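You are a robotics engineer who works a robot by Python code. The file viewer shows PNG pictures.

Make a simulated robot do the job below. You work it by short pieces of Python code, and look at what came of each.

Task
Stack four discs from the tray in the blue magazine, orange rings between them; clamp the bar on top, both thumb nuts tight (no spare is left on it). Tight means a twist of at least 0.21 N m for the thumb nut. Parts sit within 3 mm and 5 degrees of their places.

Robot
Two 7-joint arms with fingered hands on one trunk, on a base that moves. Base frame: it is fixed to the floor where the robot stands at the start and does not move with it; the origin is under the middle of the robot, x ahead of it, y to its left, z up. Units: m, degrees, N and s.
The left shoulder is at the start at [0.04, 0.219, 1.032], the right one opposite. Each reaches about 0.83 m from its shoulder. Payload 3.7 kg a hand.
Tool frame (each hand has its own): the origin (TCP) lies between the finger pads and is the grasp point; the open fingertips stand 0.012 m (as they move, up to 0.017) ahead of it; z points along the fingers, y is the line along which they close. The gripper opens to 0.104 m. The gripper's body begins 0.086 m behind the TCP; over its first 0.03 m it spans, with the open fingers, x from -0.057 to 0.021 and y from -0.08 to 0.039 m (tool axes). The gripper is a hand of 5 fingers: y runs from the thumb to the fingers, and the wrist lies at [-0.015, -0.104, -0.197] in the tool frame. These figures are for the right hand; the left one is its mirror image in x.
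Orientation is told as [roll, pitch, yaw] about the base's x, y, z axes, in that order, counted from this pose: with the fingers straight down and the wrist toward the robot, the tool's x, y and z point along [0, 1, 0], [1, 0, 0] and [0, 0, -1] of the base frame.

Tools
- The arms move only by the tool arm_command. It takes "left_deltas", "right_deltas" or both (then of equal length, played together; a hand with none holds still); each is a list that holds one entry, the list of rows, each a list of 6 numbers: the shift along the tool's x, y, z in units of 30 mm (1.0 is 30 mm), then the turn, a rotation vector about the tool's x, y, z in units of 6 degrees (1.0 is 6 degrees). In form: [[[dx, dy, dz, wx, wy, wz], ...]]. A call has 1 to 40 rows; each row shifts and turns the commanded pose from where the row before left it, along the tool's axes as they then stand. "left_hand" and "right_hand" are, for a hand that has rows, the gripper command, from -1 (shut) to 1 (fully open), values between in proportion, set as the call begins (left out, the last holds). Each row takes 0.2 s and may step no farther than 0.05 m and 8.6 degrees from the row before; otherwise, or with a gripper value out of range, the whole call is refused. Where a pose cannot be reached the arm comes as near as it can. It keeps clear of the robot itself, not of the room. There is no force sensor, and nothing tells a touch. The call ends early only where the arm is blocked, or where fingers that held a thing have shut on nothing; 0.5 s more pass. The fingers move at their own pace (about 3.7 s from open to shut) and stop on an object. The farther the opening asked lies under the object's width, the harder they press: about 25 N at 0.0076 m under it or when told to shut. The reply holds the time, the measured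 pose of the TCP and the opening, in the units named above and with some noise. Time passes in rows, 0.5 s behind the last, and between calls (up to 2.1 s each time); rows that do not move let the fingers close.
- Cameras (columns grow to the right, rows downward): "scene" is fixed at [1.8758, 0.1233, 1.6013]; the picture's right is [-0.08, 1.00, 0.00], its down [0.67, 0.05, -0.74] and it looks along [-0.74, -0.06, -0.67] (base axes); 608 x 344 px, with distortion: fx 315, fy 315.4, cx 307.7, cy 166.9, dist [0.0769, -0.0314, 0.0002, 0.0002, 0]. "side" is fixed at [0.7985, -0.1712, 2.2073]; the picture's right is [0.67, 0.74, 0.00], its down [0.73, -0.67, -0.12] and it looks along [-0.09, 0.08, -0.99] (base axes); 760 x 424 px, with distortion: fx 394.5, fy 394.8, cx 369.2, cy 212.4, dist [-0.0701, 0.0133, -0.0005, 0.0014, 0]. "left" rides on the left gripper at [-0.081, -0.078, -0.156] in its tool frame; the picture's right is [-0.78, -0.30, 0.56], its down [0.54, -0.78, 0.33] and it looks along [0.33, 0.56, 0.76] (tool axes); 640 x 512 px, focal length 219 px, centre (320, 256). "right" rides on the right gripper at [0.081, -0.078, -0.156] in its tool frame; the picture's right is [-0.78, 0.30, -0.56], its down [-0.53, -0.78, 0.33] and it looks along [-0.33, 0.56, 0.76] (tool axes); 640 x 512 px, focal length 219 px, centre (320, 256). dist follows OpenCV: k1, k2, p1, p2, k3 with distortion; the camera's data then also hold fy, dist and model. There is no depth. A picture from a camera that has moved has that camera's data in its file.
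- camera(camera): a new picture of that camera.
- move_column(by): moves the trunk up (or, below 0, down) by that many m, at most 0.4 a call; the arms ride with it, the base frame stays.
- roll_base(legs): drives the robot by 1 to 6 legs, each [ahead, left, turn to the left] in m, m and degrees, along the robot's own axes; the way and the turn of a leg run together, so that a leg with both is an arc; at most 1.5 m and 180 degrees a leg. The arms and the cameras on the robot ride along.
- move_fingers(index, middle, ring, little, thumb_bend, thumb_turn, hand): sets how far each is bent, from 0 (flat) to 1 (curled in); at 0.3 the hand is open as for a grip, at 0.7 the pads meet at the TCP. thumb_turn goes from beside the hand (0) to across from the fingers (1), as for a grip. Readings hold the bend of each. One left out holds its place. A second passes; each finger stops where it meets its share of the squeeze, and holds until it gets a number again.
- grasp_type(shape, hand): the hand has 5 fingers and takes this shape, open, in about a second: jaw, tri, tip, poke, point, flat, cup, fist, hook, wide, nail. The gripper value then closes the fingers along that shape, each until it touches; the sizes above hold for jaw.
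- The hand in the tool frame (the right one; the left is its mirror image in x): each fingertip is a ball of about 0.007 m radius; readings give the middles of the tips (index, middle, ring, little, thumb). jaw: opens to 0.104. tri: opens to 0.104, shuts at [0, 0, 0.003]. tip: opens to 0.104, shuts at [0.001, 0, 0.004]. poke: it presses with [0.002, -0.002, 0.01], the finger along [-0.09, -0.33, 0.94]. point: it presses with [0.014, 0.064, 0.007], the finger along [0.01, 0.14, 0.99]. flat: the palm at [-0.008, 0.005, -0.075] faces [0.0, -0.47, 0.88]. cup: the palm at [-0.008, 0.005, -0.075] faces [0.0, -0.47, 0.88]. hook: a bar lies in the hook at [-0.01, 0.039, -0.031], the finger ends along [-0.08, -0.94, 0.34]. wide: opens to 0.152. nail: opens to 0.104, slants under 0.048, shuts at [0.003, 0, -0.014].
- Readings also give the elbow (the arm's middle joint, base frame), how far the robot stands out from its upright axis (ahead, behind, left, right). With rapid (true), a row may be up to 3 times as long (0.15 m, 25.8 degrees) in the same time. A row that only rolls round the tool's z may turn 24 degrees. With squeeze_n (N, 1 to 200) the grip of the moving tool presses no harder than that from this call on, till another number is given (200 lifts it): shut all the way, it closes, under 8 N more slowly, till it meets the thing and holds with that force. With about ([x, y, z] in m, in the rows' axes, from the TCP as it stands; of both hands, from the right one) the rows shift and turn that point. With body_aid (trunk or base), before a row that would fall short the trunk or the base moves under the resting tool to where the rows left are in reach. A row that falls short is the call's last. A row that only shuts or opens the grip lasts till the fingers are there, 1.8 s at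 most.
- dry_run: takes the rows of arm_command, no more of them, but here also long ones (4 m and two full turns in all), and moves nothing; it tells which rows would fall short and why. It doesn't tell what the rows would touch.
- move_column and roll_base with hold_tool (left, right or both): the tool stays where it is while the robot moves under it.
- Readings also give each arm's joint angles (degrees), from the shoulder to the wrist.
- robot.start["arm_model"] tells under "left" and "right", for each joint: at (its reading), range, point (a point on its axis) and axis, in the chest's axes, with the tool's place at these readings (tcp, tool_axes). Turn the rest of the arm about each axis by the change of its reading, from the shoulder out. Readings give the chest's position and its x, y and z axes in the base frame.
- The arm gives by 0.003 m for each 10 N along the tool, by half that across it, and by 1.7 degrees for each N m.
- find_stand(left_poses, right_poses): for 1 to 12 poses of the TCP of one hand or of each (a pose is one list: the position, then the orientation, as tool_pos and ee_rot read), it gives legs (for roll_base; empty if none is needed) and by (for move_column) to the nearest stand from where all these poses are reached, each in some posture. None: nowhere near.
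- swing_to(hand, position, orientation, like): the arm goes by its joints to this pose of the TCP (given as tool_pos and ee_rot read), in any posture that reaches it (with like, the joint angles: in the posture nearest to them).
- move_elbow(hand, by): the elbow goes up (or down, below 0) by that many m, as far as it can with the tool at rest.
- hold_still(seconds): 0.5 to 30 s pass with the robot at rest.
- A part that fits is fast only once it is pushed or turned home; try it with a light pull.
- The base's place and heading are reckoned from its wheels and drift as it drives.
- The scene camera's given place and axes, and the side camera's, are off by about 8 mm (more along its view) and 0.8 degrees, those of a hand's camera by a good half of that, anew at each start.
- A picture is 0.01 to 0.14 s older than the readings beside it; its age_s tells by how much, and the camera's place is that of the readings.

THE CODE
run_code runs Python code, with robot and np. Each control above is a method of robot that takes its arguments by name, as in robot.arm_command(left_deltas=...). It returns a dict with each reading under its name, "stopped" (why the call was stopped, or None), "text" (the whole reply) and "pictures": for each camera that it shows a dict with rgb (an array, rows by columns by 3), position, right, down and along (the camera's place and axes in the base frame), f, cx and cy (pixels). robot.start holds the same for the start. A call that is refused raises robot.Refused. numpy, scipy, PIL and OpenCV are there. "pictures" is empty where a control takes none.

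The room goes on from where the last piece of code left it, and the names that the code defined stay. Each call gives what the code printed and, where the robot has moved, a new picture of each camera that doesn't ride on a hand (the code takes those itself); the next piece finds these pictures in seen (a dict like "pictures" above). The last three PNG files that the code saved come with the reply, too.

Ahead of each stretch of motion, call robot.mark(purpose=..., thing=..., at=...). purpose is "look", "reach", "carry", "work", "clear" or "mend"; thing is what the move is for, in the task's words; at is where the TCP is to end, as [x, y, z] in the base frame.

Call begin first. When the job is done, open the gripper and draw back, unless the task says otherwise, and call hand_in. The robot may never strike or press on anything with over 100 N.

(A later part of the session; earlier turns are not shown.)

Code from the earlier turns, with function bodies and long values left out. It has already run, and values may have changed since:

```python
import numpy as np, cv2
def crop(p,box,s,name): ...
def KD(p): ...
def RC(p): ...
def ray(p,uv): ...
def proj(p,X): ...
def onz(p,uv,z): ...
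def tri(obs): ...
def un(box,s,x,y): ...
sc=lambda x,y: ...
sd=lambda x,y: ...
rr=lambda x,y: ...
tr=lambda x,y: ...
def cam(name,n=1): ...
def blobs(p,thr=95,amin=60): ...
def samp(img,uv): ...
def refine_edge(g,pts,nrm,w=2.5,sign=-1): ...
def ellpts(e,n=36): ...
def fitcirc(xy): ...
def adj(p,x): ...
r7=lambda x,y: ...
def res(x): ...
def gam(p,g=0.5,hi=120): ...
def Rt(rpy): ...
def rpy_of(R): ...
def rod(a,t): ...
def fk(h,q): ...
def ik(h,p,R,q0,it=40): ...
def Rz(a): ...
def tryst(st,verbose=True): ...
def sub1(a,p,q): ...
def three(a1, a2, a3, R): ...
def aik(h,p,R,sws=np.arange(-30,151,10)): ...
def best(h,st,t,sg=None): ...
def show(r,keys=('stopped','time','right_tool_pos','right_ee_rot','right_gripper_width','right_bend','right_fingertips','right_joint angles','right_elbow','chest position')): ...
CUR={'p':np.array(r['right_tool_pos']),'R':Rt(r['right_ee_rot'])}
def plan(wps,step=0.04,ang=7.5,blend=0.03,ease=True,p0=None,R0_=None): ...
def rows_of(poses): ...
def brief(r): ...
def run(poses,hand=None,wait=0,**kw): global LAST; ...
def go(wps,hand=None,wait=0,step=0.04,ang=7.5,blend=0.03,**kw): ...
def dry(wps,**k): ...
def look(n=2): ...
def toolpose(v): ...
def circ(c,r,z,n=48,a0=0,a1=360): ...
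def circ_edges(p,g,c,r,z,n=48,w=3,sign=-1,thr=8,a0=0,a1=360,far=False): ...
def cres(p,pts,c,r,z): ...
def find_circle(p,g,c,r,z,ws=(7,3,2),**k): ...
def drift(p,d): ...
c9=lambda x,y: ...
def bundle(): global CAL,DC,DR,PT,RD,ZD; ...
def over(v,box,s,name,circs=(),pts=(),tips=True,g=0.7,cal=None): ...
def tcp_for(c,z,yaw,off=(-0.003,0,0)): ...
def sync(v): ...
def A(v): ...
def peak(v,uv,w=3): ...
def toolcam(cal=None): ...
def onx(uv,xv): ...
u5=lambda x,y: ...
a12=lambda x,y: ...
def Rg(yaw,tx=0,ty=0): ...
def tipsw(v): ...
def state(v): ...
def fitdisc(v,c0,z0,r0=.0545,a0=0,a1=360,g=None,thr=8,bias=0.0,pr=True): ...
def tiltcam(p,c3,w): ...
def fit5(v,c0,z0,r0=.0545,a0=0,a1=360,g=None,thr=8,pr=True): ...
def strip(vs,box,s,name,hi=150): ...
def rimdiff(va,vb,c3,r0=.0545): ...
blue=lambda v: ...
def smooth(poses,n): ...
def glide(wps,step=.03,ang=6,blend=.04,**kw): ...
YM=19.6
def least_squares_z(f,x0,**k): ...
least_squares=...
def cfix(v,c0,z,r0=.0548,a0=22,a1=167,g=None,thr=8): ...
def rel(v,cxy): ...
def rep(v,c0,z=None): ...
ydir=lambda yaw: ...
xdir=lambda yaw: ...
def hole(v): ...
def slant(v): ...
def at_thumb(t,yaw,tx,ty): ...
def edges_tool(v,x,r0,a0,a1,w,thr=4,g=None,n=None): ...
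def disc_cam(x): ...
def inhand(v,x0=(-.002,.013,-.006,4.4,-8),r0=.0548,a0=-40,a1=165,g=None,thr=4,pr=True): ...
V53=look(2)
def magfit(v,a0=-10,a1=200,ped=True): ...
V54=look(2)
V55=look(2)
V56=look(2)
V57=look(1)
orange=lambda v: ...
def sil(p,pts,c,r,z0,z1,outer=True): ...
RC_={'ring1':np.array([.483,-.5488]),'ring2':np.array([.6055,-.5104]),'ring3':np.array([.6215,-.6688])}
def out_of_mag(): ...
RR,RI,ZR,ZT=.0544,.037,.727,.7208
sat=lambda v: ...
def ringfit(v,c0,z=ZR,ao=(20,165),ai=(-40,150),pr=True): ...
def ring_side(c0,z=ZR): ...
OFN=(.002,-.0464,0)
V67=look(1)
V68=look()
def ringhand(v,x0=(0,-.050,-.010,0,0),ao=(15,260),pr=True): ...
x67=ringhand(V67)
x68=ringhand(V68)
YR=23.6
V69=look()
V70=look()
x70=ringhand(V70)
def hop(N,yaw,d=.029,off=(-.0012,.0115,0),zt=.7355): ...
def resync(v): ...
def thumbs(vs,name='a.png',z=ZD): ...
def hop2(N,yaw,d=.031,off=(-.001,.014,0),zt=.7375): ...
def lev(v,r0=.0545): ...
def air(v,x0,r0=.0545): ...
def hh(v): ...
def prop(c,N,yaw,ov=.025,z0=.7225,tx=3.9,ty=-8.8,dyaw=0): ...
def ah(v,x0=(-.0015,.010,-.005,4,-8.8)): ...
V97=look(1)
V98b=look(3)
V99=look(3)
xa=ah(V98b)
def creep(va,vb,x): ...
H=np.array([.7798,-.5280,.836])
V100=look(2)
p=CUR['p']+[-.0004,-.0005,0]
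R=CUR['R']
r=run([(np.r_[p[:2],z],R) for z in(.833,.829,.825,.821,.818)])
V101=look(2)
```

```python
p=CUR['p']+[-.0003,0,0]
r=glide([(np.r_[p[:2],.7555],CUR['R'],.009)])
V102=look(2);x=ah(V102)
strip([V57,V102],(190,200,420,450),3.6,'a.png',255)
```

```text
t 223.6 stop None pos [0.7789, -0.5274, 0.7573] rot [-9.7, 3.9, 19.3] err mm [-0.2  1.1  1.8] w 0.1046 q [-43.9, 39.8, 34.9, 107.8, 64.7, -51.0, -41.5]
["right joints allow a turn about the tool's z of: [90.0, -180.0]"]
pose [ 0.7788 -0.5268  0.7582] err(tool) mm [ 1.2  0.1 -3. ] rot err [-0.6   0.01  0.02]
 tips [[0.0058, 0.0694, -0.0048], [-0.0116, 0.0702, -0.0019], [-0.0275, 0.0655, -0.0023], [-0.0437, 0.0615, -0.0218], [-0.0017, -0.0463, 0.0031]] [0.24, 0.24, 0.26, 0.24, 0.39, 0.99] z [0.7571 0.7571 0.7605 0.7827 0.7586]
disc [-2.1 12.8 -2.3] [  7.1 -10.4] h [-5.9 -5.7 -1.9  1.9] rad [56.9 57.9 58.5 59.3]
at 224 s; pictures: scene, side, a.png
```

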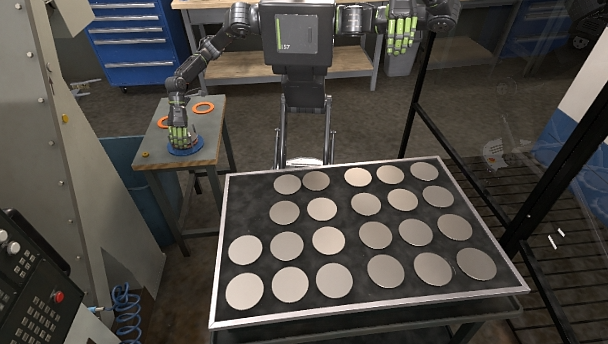

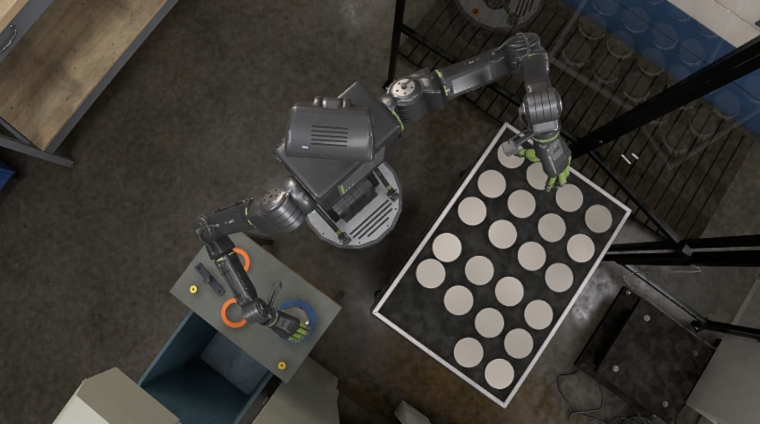

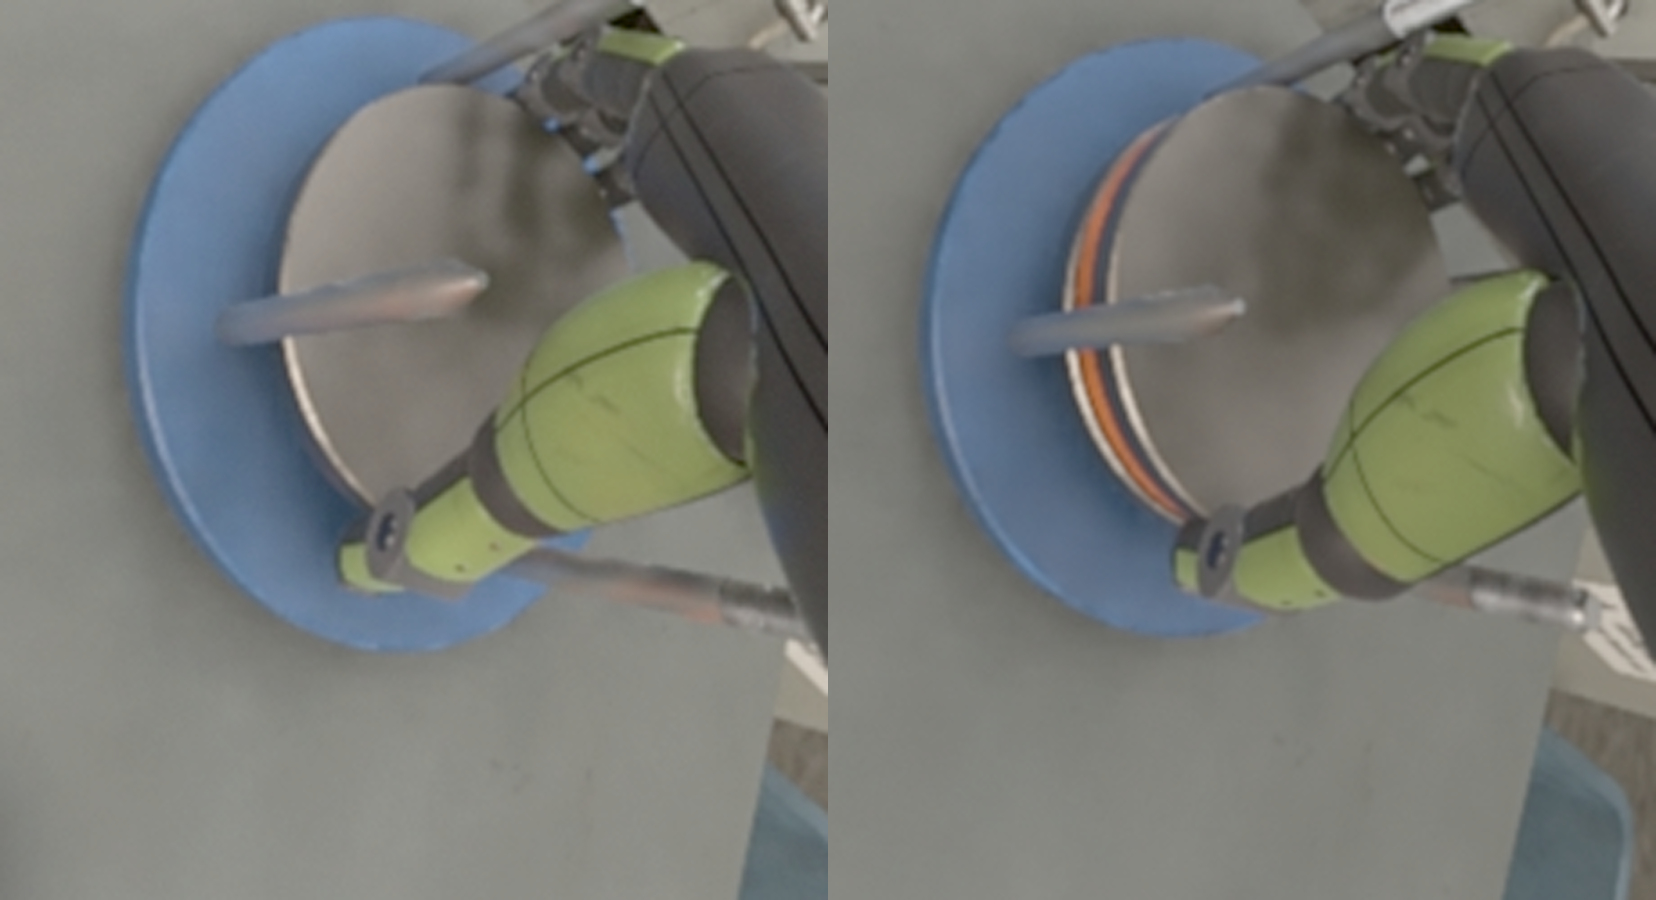

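```python
for k in ['V63','V64','V65','V66','V67']:
    if k in globals():
        v=globals()[k];r=v['rd'];print(k,r['time'],r['right_shape'],v['cmd'][0],r['right_tool_pos'],r['right_ee_rot'],r['right_gripper_width'],r['right_fingertips'][0],r['right_fingertips'][4]);ringfit(v,(.595,-.514),ao=(20,250),ai=(20,250))
for k in('ring3','ring1'):
    cc=ring_side(RC_[k])
    for yaw in(10,-12,-35):
        g=tcp_for(cc,.7152,yaw,OFN);print(k,yaw,g)
        dry(out_of_mag()+[(np.r_[(g[:2]*2+CUR['p'][:2])/3,.84],Rg(yaw*.7+6,1,-2)),(g+[0,0,.04],Rg(yaw)),(g,Rg(yaw))])
```

```text
V63 139.5 wide [ 0.6013 -0.5084  0.7405] [0.6013, -0.5075, 0.7393] [-4.6, -0.3, -12.1] 0.0964 [0.0062, 0.0489, 0.0057] [0.0007, -0.049, 0.0046]
ring [ 0.5931 -0.5111] res 0.51 rel [-4.3 -6.2]
V64 140.7 wide [ 0.6374 -0.5211  0.755 ] [0.6185, -0.5151, 0.752] [-1.5, -0.1, -12.1] 0.0889 [0.0062, 0.0502, 0.005] [0.0006, -0.0465, 0.0046]
ring [ 0.5982 -0.5117] res 0.7 rel [ -0.6 -21.1]
V65 145.2 nail [ 0.6429 -0.5215  0.745 ] [0.6426, -0.521, 0.7443] [-0.1, 0.3, -12.0] 0.0294 [0.0023, 0.0217, -0.0123] [0.0016, -0.0231, -0.0146]
ring [ 0.5981 -0.513 ] res 0.77 rel [ -1.1 -45.8]
V66 146.5 nail [ 0.6431 -0.5243  0.7152] [0.6422, -0.5242, 0.7146] [-0.1, 0.3, -12.0] 0.0294 [0.0023, 0.0217, -0.0123] [0.0027, -0.0224, -0.0149]
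ring [ 0.5984 -0.5118] res 0.95 rel [  3.1 -47.1]
V67 148.4 nail [ 0.6431 -0.5243  0.7152] [0.6419, -0.5235, 0.7164] [-0.2, 0.3, -12.1] 0.0088 [0.004, 0.0073, -0.0126] [0.0017, -0.0171, -0.0142]
ring [ 0.5929 -0.5137] res 0.69 rel [ -0.2 -50.4]
side [ 0.6222 -0.6697] 0.053929666574957694 47
ring3 10 [ 0.6682 -0.6636  0.7152]
every row is in reach
right fingertips at the last pose, as now bent (base frame): [[0.736, -0.645, 0.717], [0.739, -0.662, 0.714], [0.738, -0.678, 0.715], [0.737, -0.695, 0.734], [0.622, -0.672, 0.709]]
ring3 -12 [ 0.6671 -0.6813  0.7152]
every row is in reach
right fingertips at the last pose, as now bent (base frame): [[0.737, -0.689, 0.717], [0.733, -0.706, 0.714], [0.726, -0.721, 0.715], [0.719, -0.736, 0.734], [0.621, -0.672, 0.709]]
ring3 -35 [ 0.659  -0.6979  0.7152]
every row is in reach
right fingertips at the last pose, as now bent (base frame): [[0.72, -0.732, 0.717], [0.71, -0.746, 0.714], [0.698, -0.757, 0.715], [0.685, -0.768, 0.734], [0.62, -0.671, 0.709]]
side [ 0.4827 -0.5505] 0.055315514417677764 28
ring1 10 [ 0.5288 -0.5444  0.7152]
every row is in reach
right fingertips at the last pose, as now bent (base frame): [[0.597, -0.526, 0.718], [0.6, -0.543, 0.715], [0.599, -0.559, 0.716], [0.598, -0.575, 0.734], [0.483, -0.553, 0.709]]
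ring1 -12 [ 0.5277 -0.5621  0.7152]
every row is in reach
right fingertips at the last pose, as now bent (base frame): [[0.597, -0.57, 0.717], [0.594, -0.587, 0.714], [0.587, -0.602, 0.715], [0.579, -0.616, 0.734], [0.482, -0.553, 0.709]]
ring1 -35 [ 0.5196 -0.5787  0.7152]
every row is in reach
right fingertips at the last pose, as now bent (base frame): [[0.581, -0.613, 0.717], [0.571, -0.627, 0.714], [0.559, -0.638, 0.715], [0.546, -0.649, 0.734], [0.481, -0.552, 0.709]]
at 224 s; pictures: scene, side
```

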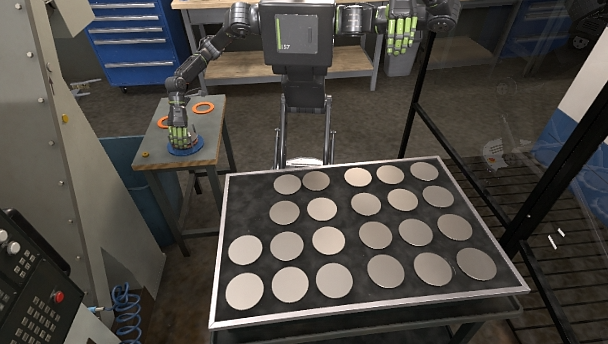

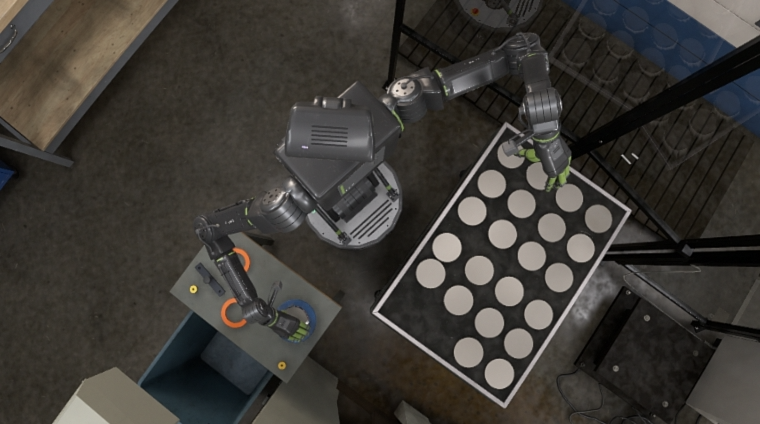

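```python
robot.mark(purpose='clear',thing='disc',at=[.78,-.528,.848])
r=run([],hand=.86,wait=1)
V103=look(2);state(V103)
assert r['right_gripper_width']>.135
r=glide(out_of_mag(),blend=.01)
V104=look(2)
c=np.array([.6218,-.6692]);yr=8
g=tcp_for(c,.7152,yr,OFN)
robot.mark(purpose='reach',thing='orange ring',at=list(map(float,g)))
r=robot.grasp_type(shape='nail',hand='right');LAST=r
r=glide([(np.r_[g[:2]+[.012,.015],.845],Rg(yr+2,.5,-1),.025),(np.r_[g[:2],.742],Rg(yr),.02)],blend=.05,hand=2*.03/.104-1,squeeze_n=200)
V105=look(2);state(V105);c=ringfit(V105,c,ao=(20,250),ai=(20,250))
strip([V104,V105],(170,200,420,480),3.2,'a.png',255)
```

```text
t 225.9 stop None pos [0.7783, -0.5266, 0.7518] rot [-9.6, 4.4, 19.4] err mm [-0.8  1.9 -3.7] w 0.1409 q [-43.6, 39.8, 34.2, 107.2, 64.3, -50.8, -41.5]
["right joints allow a turn about the tool's z of: [90.0, -180.0]"]
pose [ 0.7802 -0.5283  0.7532] err(tool) mm [0.2 1.3 2.2] rot err [-0.12  0.08 -0.12]
 tips [[0.0057, 0.0766, -0.0106], [-0.0108, 0.0782, -0.0072], [-0.0283, 0.0774, -0.0127], [-0.044, 0.0734, -0.0327], [-0.0002, -0.0781, -0.0103]] [0.18, 0.19, 0.17, 0.05, 0.0, 1.0] z [0.7567 0.7559 0.7643 0.7869 0.7694]
t 227.8 stop None pos [0.7799, -0.5255, 0.8457] rot [-7.0, 3.0, 19.6] err mm [-1.1  2.3 -2.3] w 0.1408 q [-49.2, 43.3, 49.3, 116.5, 73.4, -62.0, -35.8]
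["right joints allow a turn about the tool's z of: [300.0, -190.0]"]
t 232.3 stop None pos [0.6684, -0.6647, 0.739] rot [-0.1, -0.1, 8.1] err mm [ 0.4  0.  -3. ] w 0.0307 q [-39.6, 36.7, 55.6, 73.3, 88.4, -66.5, -73.4]
["right joints allow a turn about the tool's z of: [270.0, -110.0]"]
pose [ 0.6693 -0.664   0.7395] err(tool) mm [0.5 1.4 2.5] rot err [ 0.07 -0.16 -0.04]
 tips [[0.0025, 0.022, -0.0142], [-0.009, -0.0042, -0.047], [-0.025, -0.0072, -0.0543], [-0.0358, -0.0084, -0.061], [0.0021, -0.0221, -0.0143]] [0.7, 0.93, 0.95, 0.96, 0.5, 1.0] z [0.7537 0.7866 0.7939 0.8006 0.7539]
ring [ 0.622  -0.6702] res 0.82 rel [  0.4 -47.7]
at 232 s; pictures: scene, side, a.png
```

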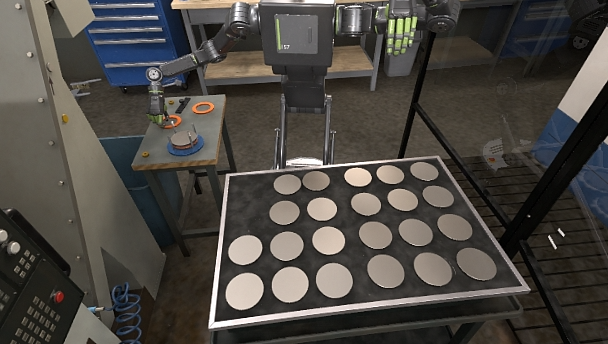

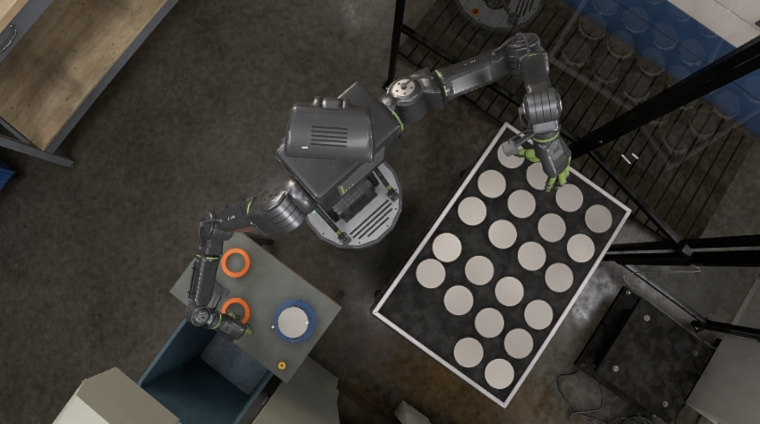

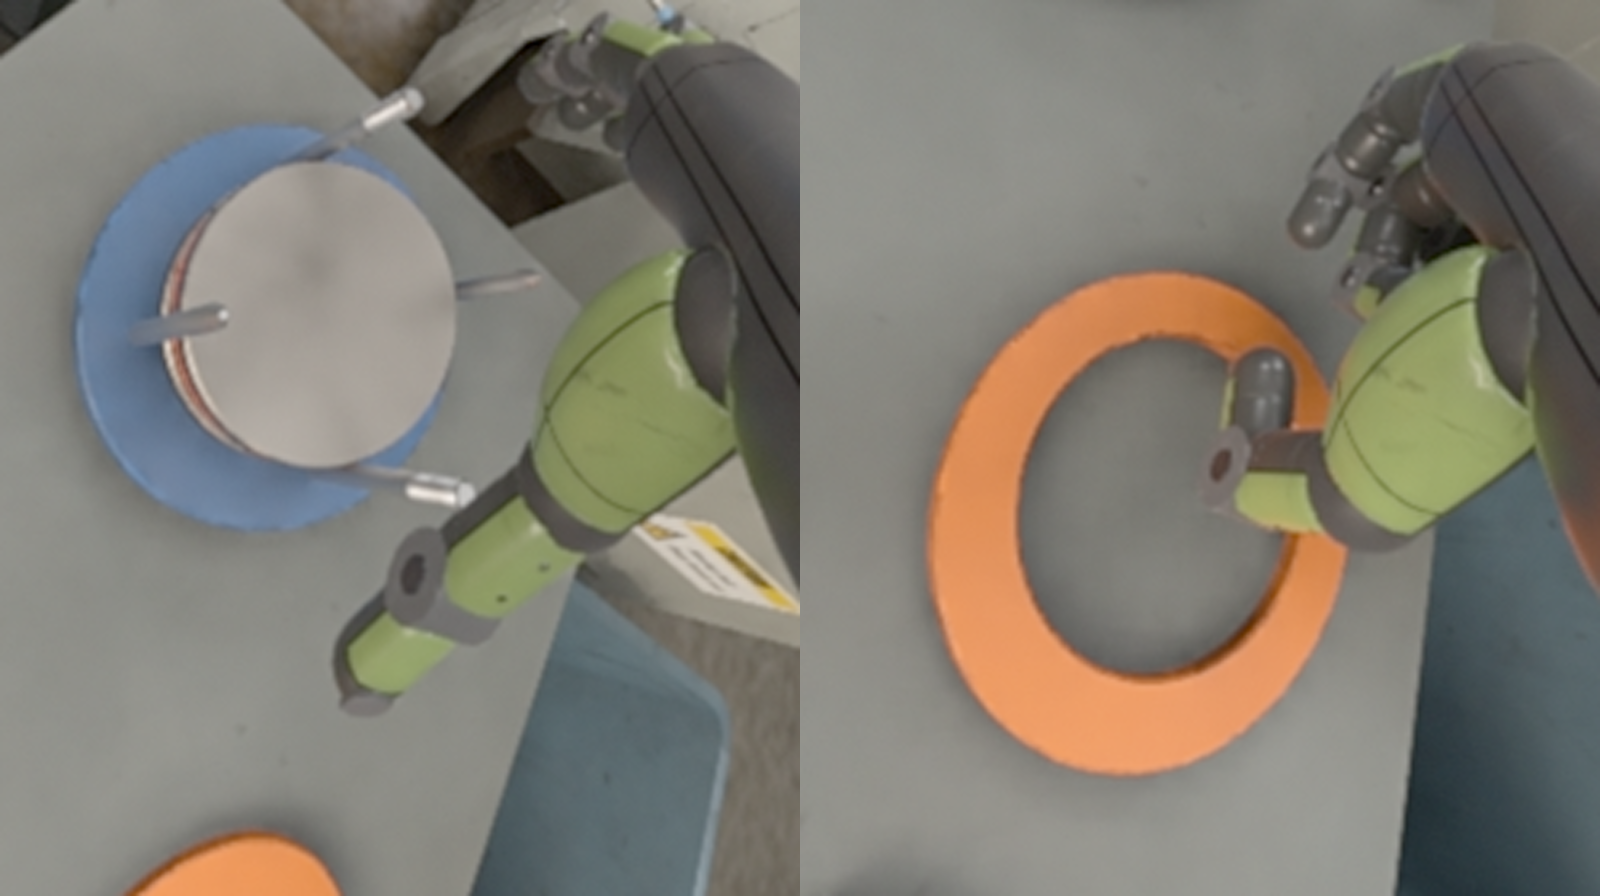

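```python
def zact(v): return (toolpose(v)[0][2]+v['rd']['right_tool_pos'][2])/2
p=CUR['p']-.0012*xdir(yr)-.0008*ydir(yr)
r=run([(np.r_[p[:2],z],Rg(yr)) for z in(.736,.728,.721,.7172)])
V106=look(2);state(V106);c=ringfit(V106,c,ao=(20,250),ai=(20,250));print(zact(V106))
assert zact(V106)<.7162
r=run([],hand=-1,wait=1,squeeze_n=5)
V107=look(2);state(V107);c=ringfit(V107,c-.003*ydir(yr)[:2],ao=(20,250),ai=(20,250))
strip([V67,V107],(180,230,430,490),3,'a.png',255)
```

```text
t 233.5 stop None pos [0.6673, -0.6658, 0.7133] rot [-0.1, 0.0, 8.2] err mm [-0.1  0.2 -3.9] w 0.0307 q [-36.6, 36.4, 53.3, 68.3, 88.2, -65.3, -77.5]
["right joints allow a turn about the tool's z of: [260.0, -110.0]"]
pose [ 0.668  -0.6654  0.7151] err(tool) mm [0.5 0.7 2.1] rot err [ 0.09 -0.21 -0.14]
 tips [[0.0025, 0.022, -0.0142], [-0.009, -0.0042, -0.047], [-0.025, -0.0072, -0.0543], [-0.0358, -0.0084, -0.061], [0.0021, -0.0221, -0.0143]] [0.7, 0.93, 0.95, 0.96, 0.5, 1.0] z [0.7292 0.7621 0.7695 0.7762 0.7294]
ring [ 0.6218 -0.67  ] res 0.62 rel [  2.  -46.4]
0.7141902869796992
t 235.0 stop None pos [0.6665, -0.6637, 0.7138] rot [-0.1, 0.0, 8.1] err mm [-0.9  2.3 -3.4] w 0.0103 q [-36.7, 36.3, 53.4, 68.6, 88.2, -65.3, -77.3]
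["right joints allow a turn about the tool's z of: [260.0, -110.0]"]
pose [ 0.6669 -0.6651  0.714 ] err(tool) mm [ 1.  -0.4  3.2] rot err [ 0.06 -0.21 -0.13]
 tips [[0.0035, 0.011, -0.0135], [-0.0091, -0.0041, -0.0507], [-0.0247, -0.0069, -0.0575], [-0.0356, -0.0087, -0.0641], [0.003, -0.015, -0.015]] [0.74, 0.95, 0.97, 0.98, 0.5, 1.0] z [0.7275 0.7647 0.7716 0.7782 0.729 ]
ring [ 0.6201 -0.6696] res 0.9 rel [  2.1 -47. ]
at 235 s; pictures: scene, side, a.png
```

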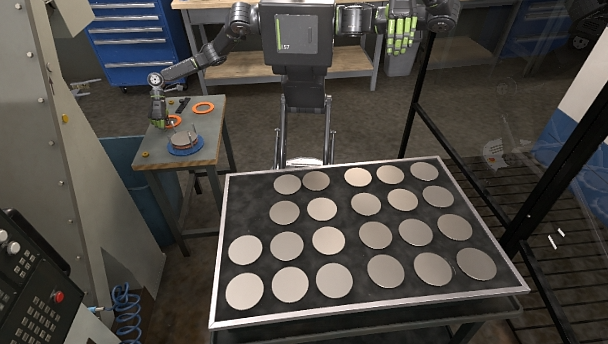

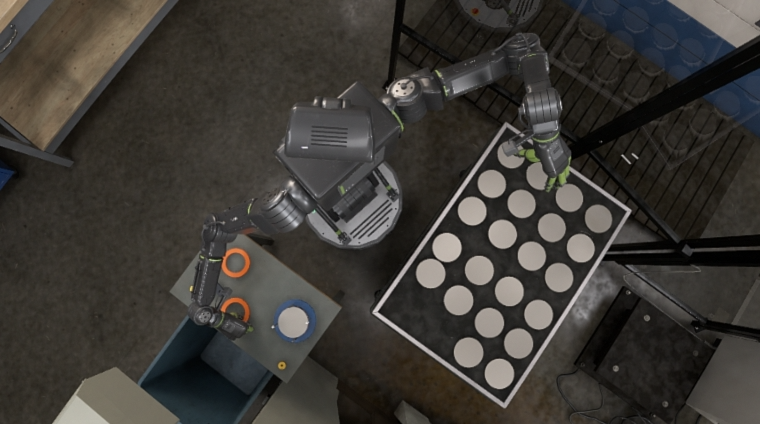

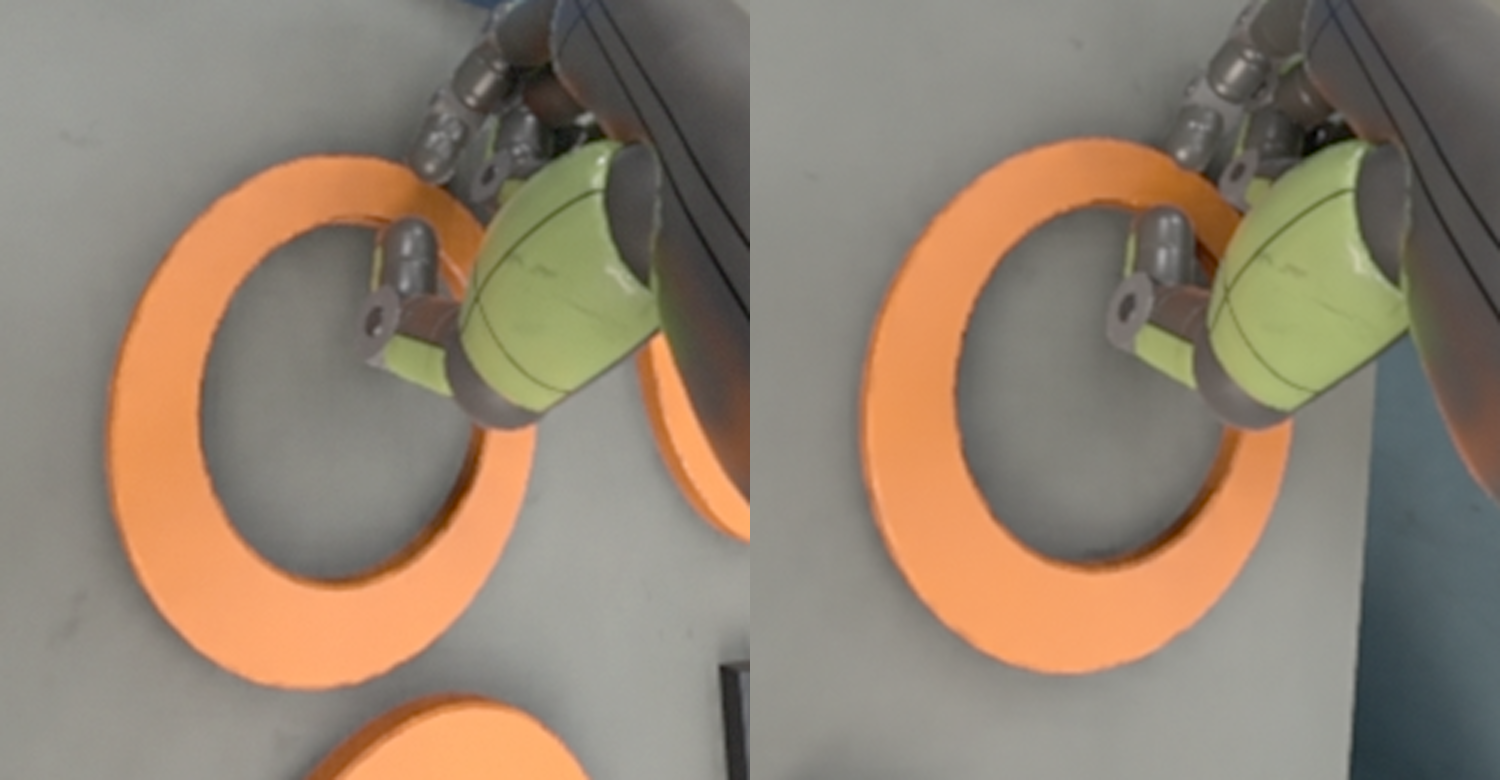

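```python
robot.mark(purpose='carry',thing='orange ring',at=[0.835,-0.507,0.757])
x107=ringhand(V107,(.002,-.047,-.008,0,0))
p=CUR['p'].copy();R=CUR['R'].copy()
r=run([(p+[0,0,z],R) for z in(.003,.008,.014,.018)])
V108=look();state(V108);x108=ringhand(V108,x107)
strip([V107,V108],(180,230,430,490),3,'a.png',255)
```

```text
ring in hand [  1.4 -47.7 -10.3] [1.3 2. ] 72 65 0.54
t 236.3 stop None pos [0.6677, -0.6651, 0.7324] rot [0.4, 0.0, 8.2] err mm [ 0.3  0.9 -2.8] w 0.0095 q [-38.7, 36.7, 55.2, 71.6, 88.6, -66.8, -74.6]
["right joints allow a turn about the tool's z of: [270.0, -110.0]"]
pose [ 0.6674 -0.6645  0.7339] err(tool) mm [1.5 0.2 1.4] rot err [ 0.01  0.31 -0.17]
 tips [[0.0024, 0.0113, -0.0137], [-0.0079, -0.0036, -0.0573], [-0.0254, -0.0063, -0.0636], [-0.0358, -0.0055, -0.0691], [0.003, -0.015, -0.015]] [0.74, 1.0, 1.0, 1.0, 0.5, 1.0] z [0.7476 0.7911 0.7973 0.8028 0.7489]
ring in hand [  0.  -48.3  -4.5] [10.4 10.4] 57 72 0.45
at 236 s; pictures: scene, side, a.png
```

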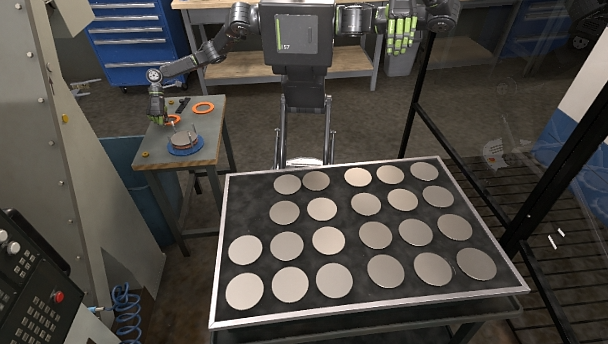

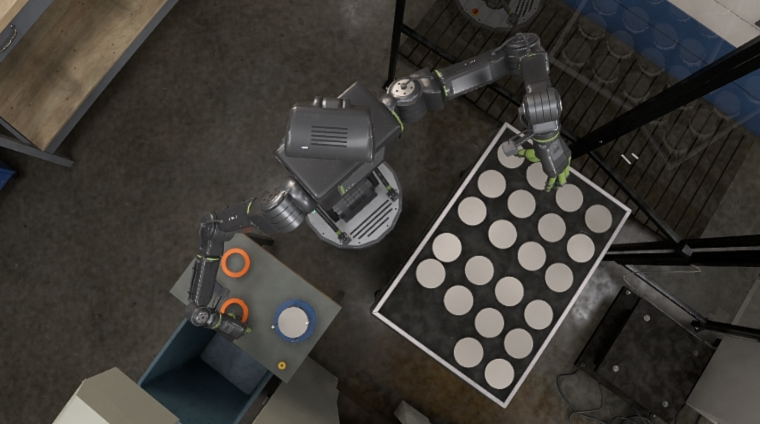

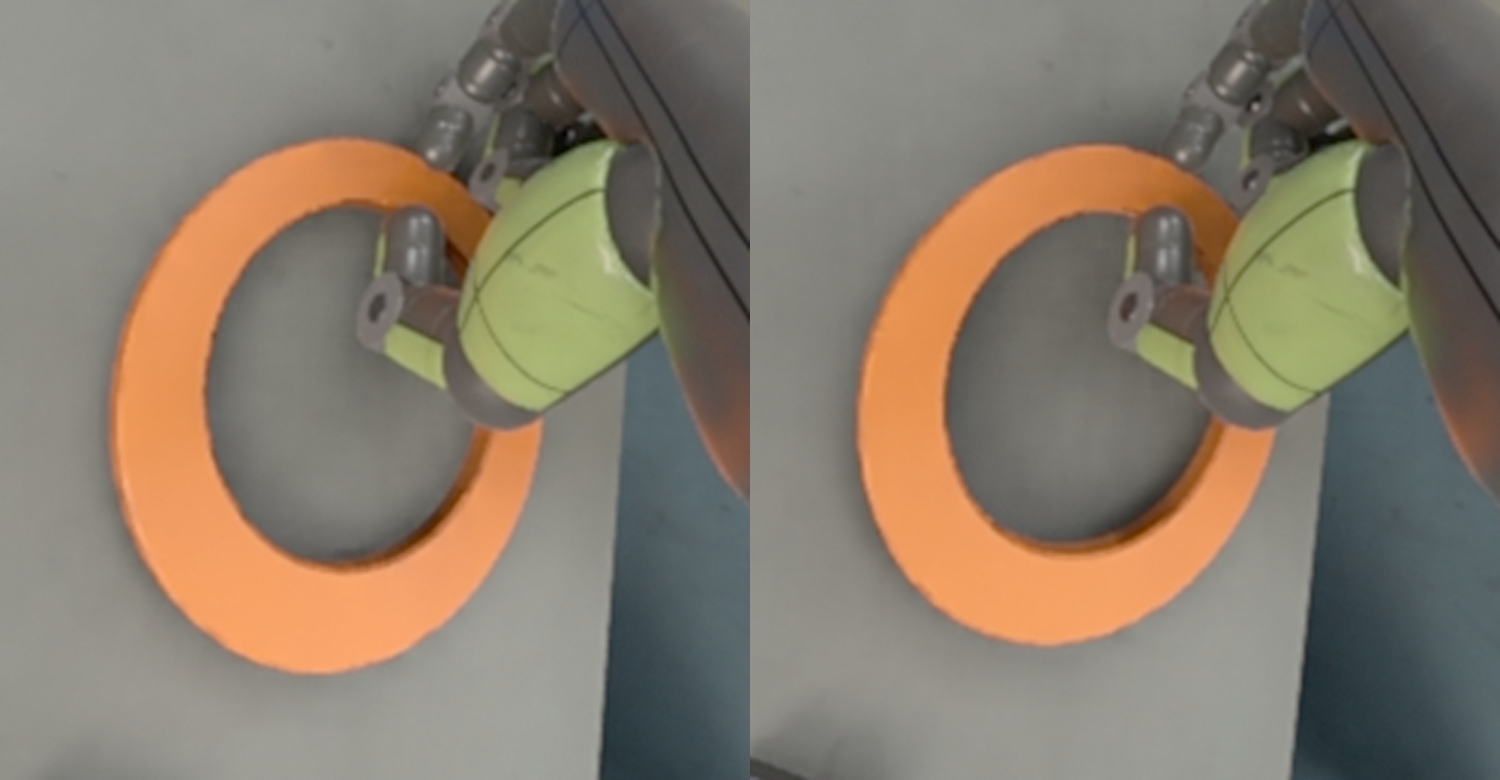

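```python
def ringhand2(v,x0,roll=None,ao=(15,260),th=.006,pr=True):
    x=np.array(x0,float);g=orange(v)
    f=(lambda y:np.r_[y[:4],roll]) if roll is not None else (lambda y:y)
    for w in(10,6,4,3):
        p=disc_cam(f(x))
        po=circ_edges(p,g,np.zeros(2),RR+.0005,-.002,a0=ao[0],a1=ao[1],n=96,thr=12,w=w);pi=circ_edges(p,g,np.zeros(2),RI-.001,-.003,sign=1,a0=ao[0]+15,a1=ao[1],n=96,thr=12,w=w)
        s=least_squares(lambda x:np.r_[sil(disc_cam(f(x)),po,np.zeros(2),RR,-th,0),sil(disc_cam(f(x)),pi,np.zeros(2),RI,-th,0,False)],x,x_scale=[.001]*3+[1,1],loss='soft_l1',f_scale=1.);x=f(s.x)
    if pr: print('ring in hand',(x[:3]*1e3).round(1),x[3:].round(1),len(po),len(pi),np.sqrt(np.mean(s.fun**2)).round(2))
    return x
for v,x0 in((V67,x67),(V68,x68),(V70,x70),(V106,x107),(V107,x107),(V108,[.001,-.047,0,11,0])):
    a=ringhand2(v,x0,0);b=ringhand2(v,a)
    p,R=toolpose(v);Q=R@Rg(0,a[3],a[4]).T;print('   top z at centre, near edge, far edge',[(p+R@a[:3]+Q@[d,0,0])[2].round(4) for d in(0,-RR,RR)])
V108b=look();ringhand2(V108b,a,0)
```

```text
ring in hand [ -0.3 -50.8  -7.4] [0.1 0. ] 96 88 1.06
ring in hand [ -0.5 -50.9  -7.6] [3.  4.5] 96 96 1.32
   top z at centre, near edge, far edge [np.float64(0.7258), np.float64(0.7258), np.float64(0.7257)]
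ring in hand [ -0.9 -50.9  -4.9] [2.9 0. ] 96 96 0.87
ring in hand [ -1.  -50.9  -4.3] [3.7 2.1] 96 96 0.93
   top z at centre, near edge, far edge [np.float64(0.7387), np.float64(0.7362), np.float64(0.7412)]
ring in hand [ -0.8 -50.8  -4.3] [2.9 0. ] 96 96 1.19
ring in hand [ -0.9 -50.8  -3.2] [4.2 4.1] 96 96 0.97
   top z at centre, near edge, far edge [np.float64(0.8235), np.float64(0.8239), np.float64(0.8231)]
ring in hand [  1.9 -46.8 -11.3] [0.8 0. ] 96 86 1.02
ring in hand [  1.8 -46.8 -10.9] [2.2 3. ] 96 87 1.1
   top z at centre, near edge, far edge [np.float64(0.7265), np.float64(0.7258), np.float64(0.7272)]
ring in hand [  1.2 -47.7 -11. ] [0.7 0. ] 96 87 1.01
ring in hand [  1.2 -47.7 -10.4] [1.7 2.6] 96 88 0.99
   top z at centre, near edge, far edge [np.float64(0.725), np.float64(0.7245), np.float64(0.7256)]
ring in hand [ -0.3 -47.7  -1.9] [7.8 0. ] 96 93 0.9
ring in hand [ -0.5 -47.7  -0.5] [8.3 2.7] 96 93 0.76
   top z at centre, near edge, far edge [np.float64(0.7358), np.float64(0.7284), np.float64(0.7431)]
ring in hand [ -0.3 -47.7  -1.9] [7.8 0. ] 96 93 0.9
at 236 s; pictures: none, as the robot has not moved
```

```python
p=CUR['p'].copy()
r=run([(p+[0,0,z],Rg(yr,t,0)) for z,t in((.004,1.5),(.011,4),(.018,6),(.022,7))])
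V109=look();state(V109);x109=ringhand2(V109,a,0)
strip([V108,V109],(180,230,430,490),3,'a.png',255)
if x109[3]<10.5:
    tx=x109[3]-.5;R=Rg(YR,tx,0);o=R@x109[:3]
    # centre as commanded for the first ring when it went in
    ctr=V70['cmd'][0]+V70['cmd'][1]@np.array([-.0008,-.0508,-.0043])+[0,-.0003,0];print(ctr)
    h=np.r_[ctr[:2],.845]-o;print(h)
    r=glide([(CUR['p']+[.008,.008,.085],Rg(yr+4,tx,0),.022),(h,R,.026)],blend=.04)
    V110=look();state(V110);x110=ringhand2(V110,x109,0);magfit(V110,ped=False)
    strip([V69,V110],(180,230,430,490),3,'a.png',255)
```

```text
t 237.4 stop None pos [0.6666, -0.6653, 0.7551] rot [0.1, 6.7, 8.2] err mm [-0.8  0.7 -2.1] w 0.0095 q [-43.4, 40.3, 54.1, 77.8, 84.4, -66.8, -64.2]
["right joints allow a turn about the tool's z of: [270.0, -120.0]"]
pose [ 0.667  -0.6656  0.7561] err(tool) mm [ 0.5 -0.2  1.1] rot err [-0.21  0.05 -0.15]
 tips [[0.0024, 0.0113, -0.0137], [-0.0079, -0.0036, -0.0573], [-0.0254, -0.0063, -0.0636], [-0.0358, -0.0055, -0.0691], [0.003, -0.015, -0.015]] [0.74, 1.0, 1.0, 1.0, 0.5, 1.0] z [0.7684 0.8134 0.82   0.8253 0.7728]
ring in hand [ -0.3 -47.8  -1.9] [7.7 0. ] 96 96 1.08
[ 0.7911 -0.525   0.8224]
[ 0.8342 -0.5059  0.8372]
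t 240.9 stop None pos [0.8344, -0.5044, 0.833] rot [0.3, 7.1, 23.4] err mm [ 0.2  1.5 -4.2] w 0.0095 q [-31.5, 51.7, 34.5, 107.2, 73.8, -70.3, -31.4]
["right joints allow a turn about the tool's z of: [280.0, -160.0]"]
pose [ 0.8332 -0.5056  0.8346] err(tool) mm [ 0.6 -0.5  2.7] rot err [-0.06  0.25  0.08]
 tips [[0.0024, 0.0113, -0.0137], [-0.0079, -0.0036, -0.0573], [-0.0254, -0.0063, -0.0636], [-0.0358, -0.0055, -0.0691], [0.003, -0.015, -0.015]] [0.74, 1.0, 1.0, 1.0, 0.5, 1.0] z [0.8468 0.8918 0.8983 0.9037 0.8513]
ring in hand [ -0.3 -47.7  -1.5] [7.4 0. ] 96 96 1.11
mag [ 0.7912 -0.525 ] 0.0786 68 0.16 rel [ -1.  -46.3]
at 241 s; pictures: scene, side, a.png
```

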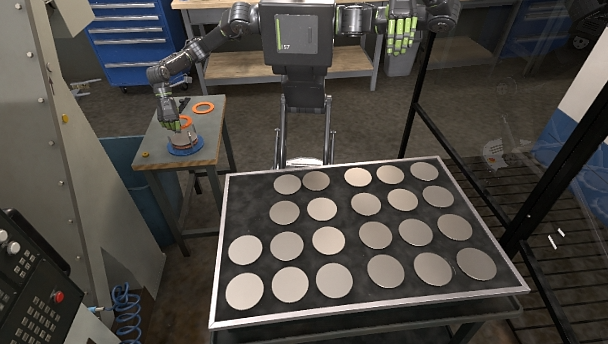

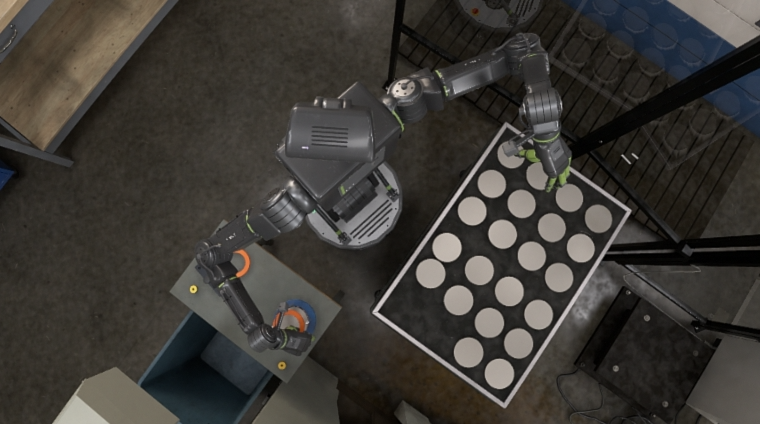

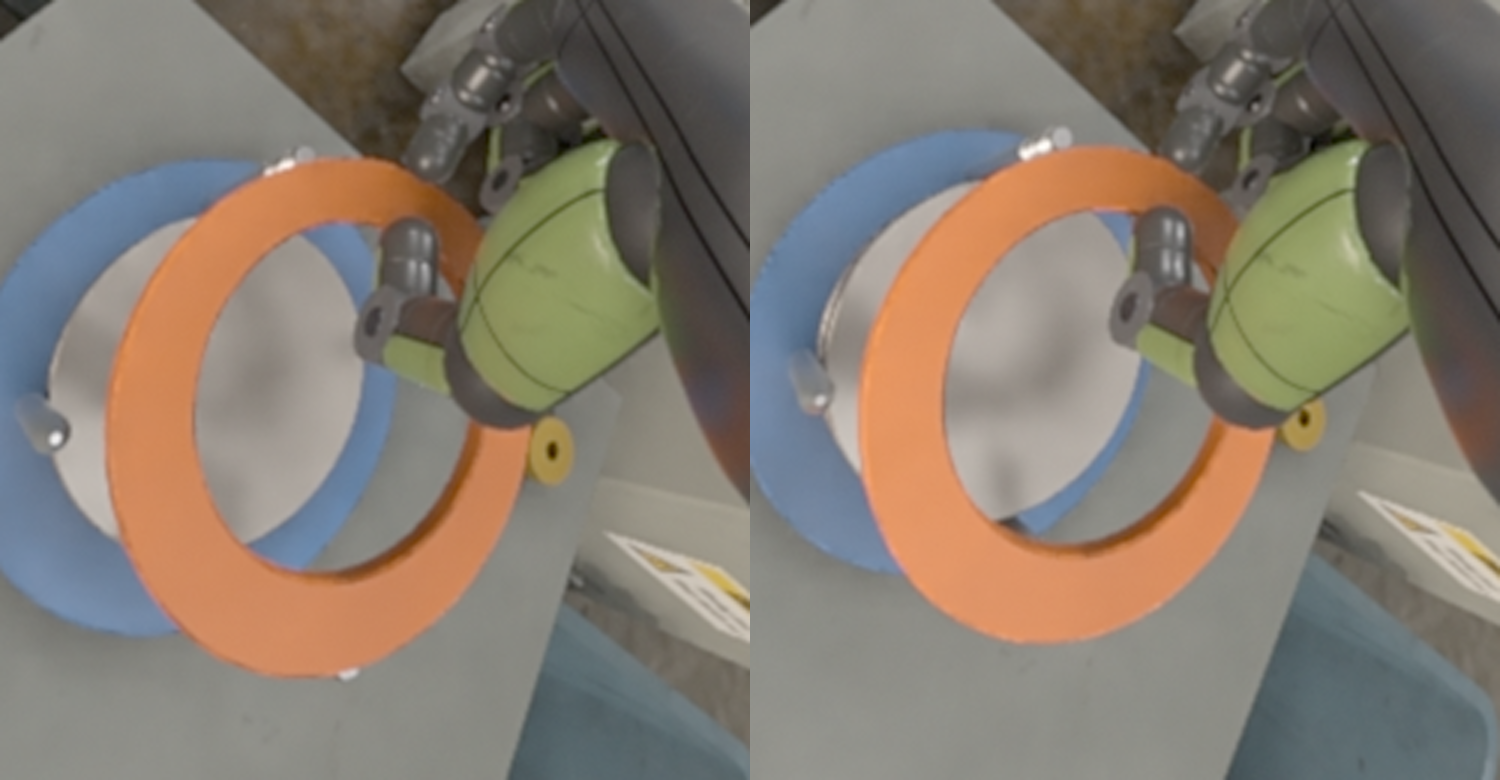

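```python
p=CUR['p']+.0007*ydir(YR);R=CUR['R']
r=run([(np.r_[p[:2],z],R) for z in(.834,.828,.822,.817)])
V111=look();state(V111);x111=ringhand2(V111,x110,0);magfit(V111,ped=False)
strip([V110,V111],(180,230,430,490),3,'a.png',255)
if abs(x111[3]-x110[3])<1.2 and abs(x111[2]-x110[2])<.0012:
    e=zact(V111)-.817
    r=glide([(np.r_[p[:2],.7575-e],Rg(YR,6.3,0),.011)])
    V112=look();state(V112);x112=ringhand2(V112,x110,0);magfit(V112,ped=False)
    strip([V111,V112],(180,230,430,490),3,'a.png',255)
```

```text
t 242.1 stop None pos [0.8348, -0.5049, 0.8151] rot [0.3, 7.0, 23.4] err mm [-0.   0.7 -1.9] w 0.0095 q [-30.7, 50.6, 31.8, 105.3, 72.8, -68.0, -33.0]
["right joints allow a turn about the tool's z of: [280.0, -160.0]"]
pose [ 0.8346 -0.5049  0.8168] err(tool) mm [0.7 0.1 0.2] rot err [-0.14  0.22  0.11]
 tips [[0.0024, 0.0113, -0.0137], [-0.0079, -0.0036, -0.0573], [-0.0254, -0.0063, -0.0636], [-0.0358, -0.0055, -0.0691], [0.003, -0.015, -0.015]] [0.74, 1.0, 1.0, 1.0, 0.5, 1.0] z [0.829  0.8741 0.8806 0.8859 0.8335]
ring in hand [ -0.2 -47.7  -1.5] [7.4 0. ] 96 96 1.11
mag [ 0.7915 -0.5247] 0.0788 69 0.15 rel [ -1.  -47.4]
t 244.2 stop None pos [0.8358, -0.5051, 0.7588] rot [0.0, 6.0, 23.4] err mm [1.  0.5 0.2] w 0.0096 q [-27.6, 47.0, 24.7, 98.2, 70.8, -61.3, -39.4]
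["right joints allow a turn about the tool's z of: [270.0, -160.0]"]
pose [ 0.8352 -0.5045  0.7599] err(tool) mm [ 0.8  0.6 -1.5] rot err [-0.26 -0.03  0.11]
 tips [[0.0024, 0.0113, -0.0137], [-0.0079, -0.0036, -0.0573], [-0.0254, -0.0063, -0.0636], [-0.0358, -0.0055, -0.0691], [0.004, -0.0146, -0.0158]] [0.74, 1.0, 1.0, 1.0, 0.5, 1.0] z [0.7724 0.8173 0.8239 0.8293 0.7772]
ring in hand [  0.1 -47.7  -4.4] [5.3 0. ] 93 77 1.08
mag [ 0.7913 -0.5243] 0.0789 72 0.15 rel [ -0.7 -48.2]
at 244 s; pictures: scene, side, a.png
```

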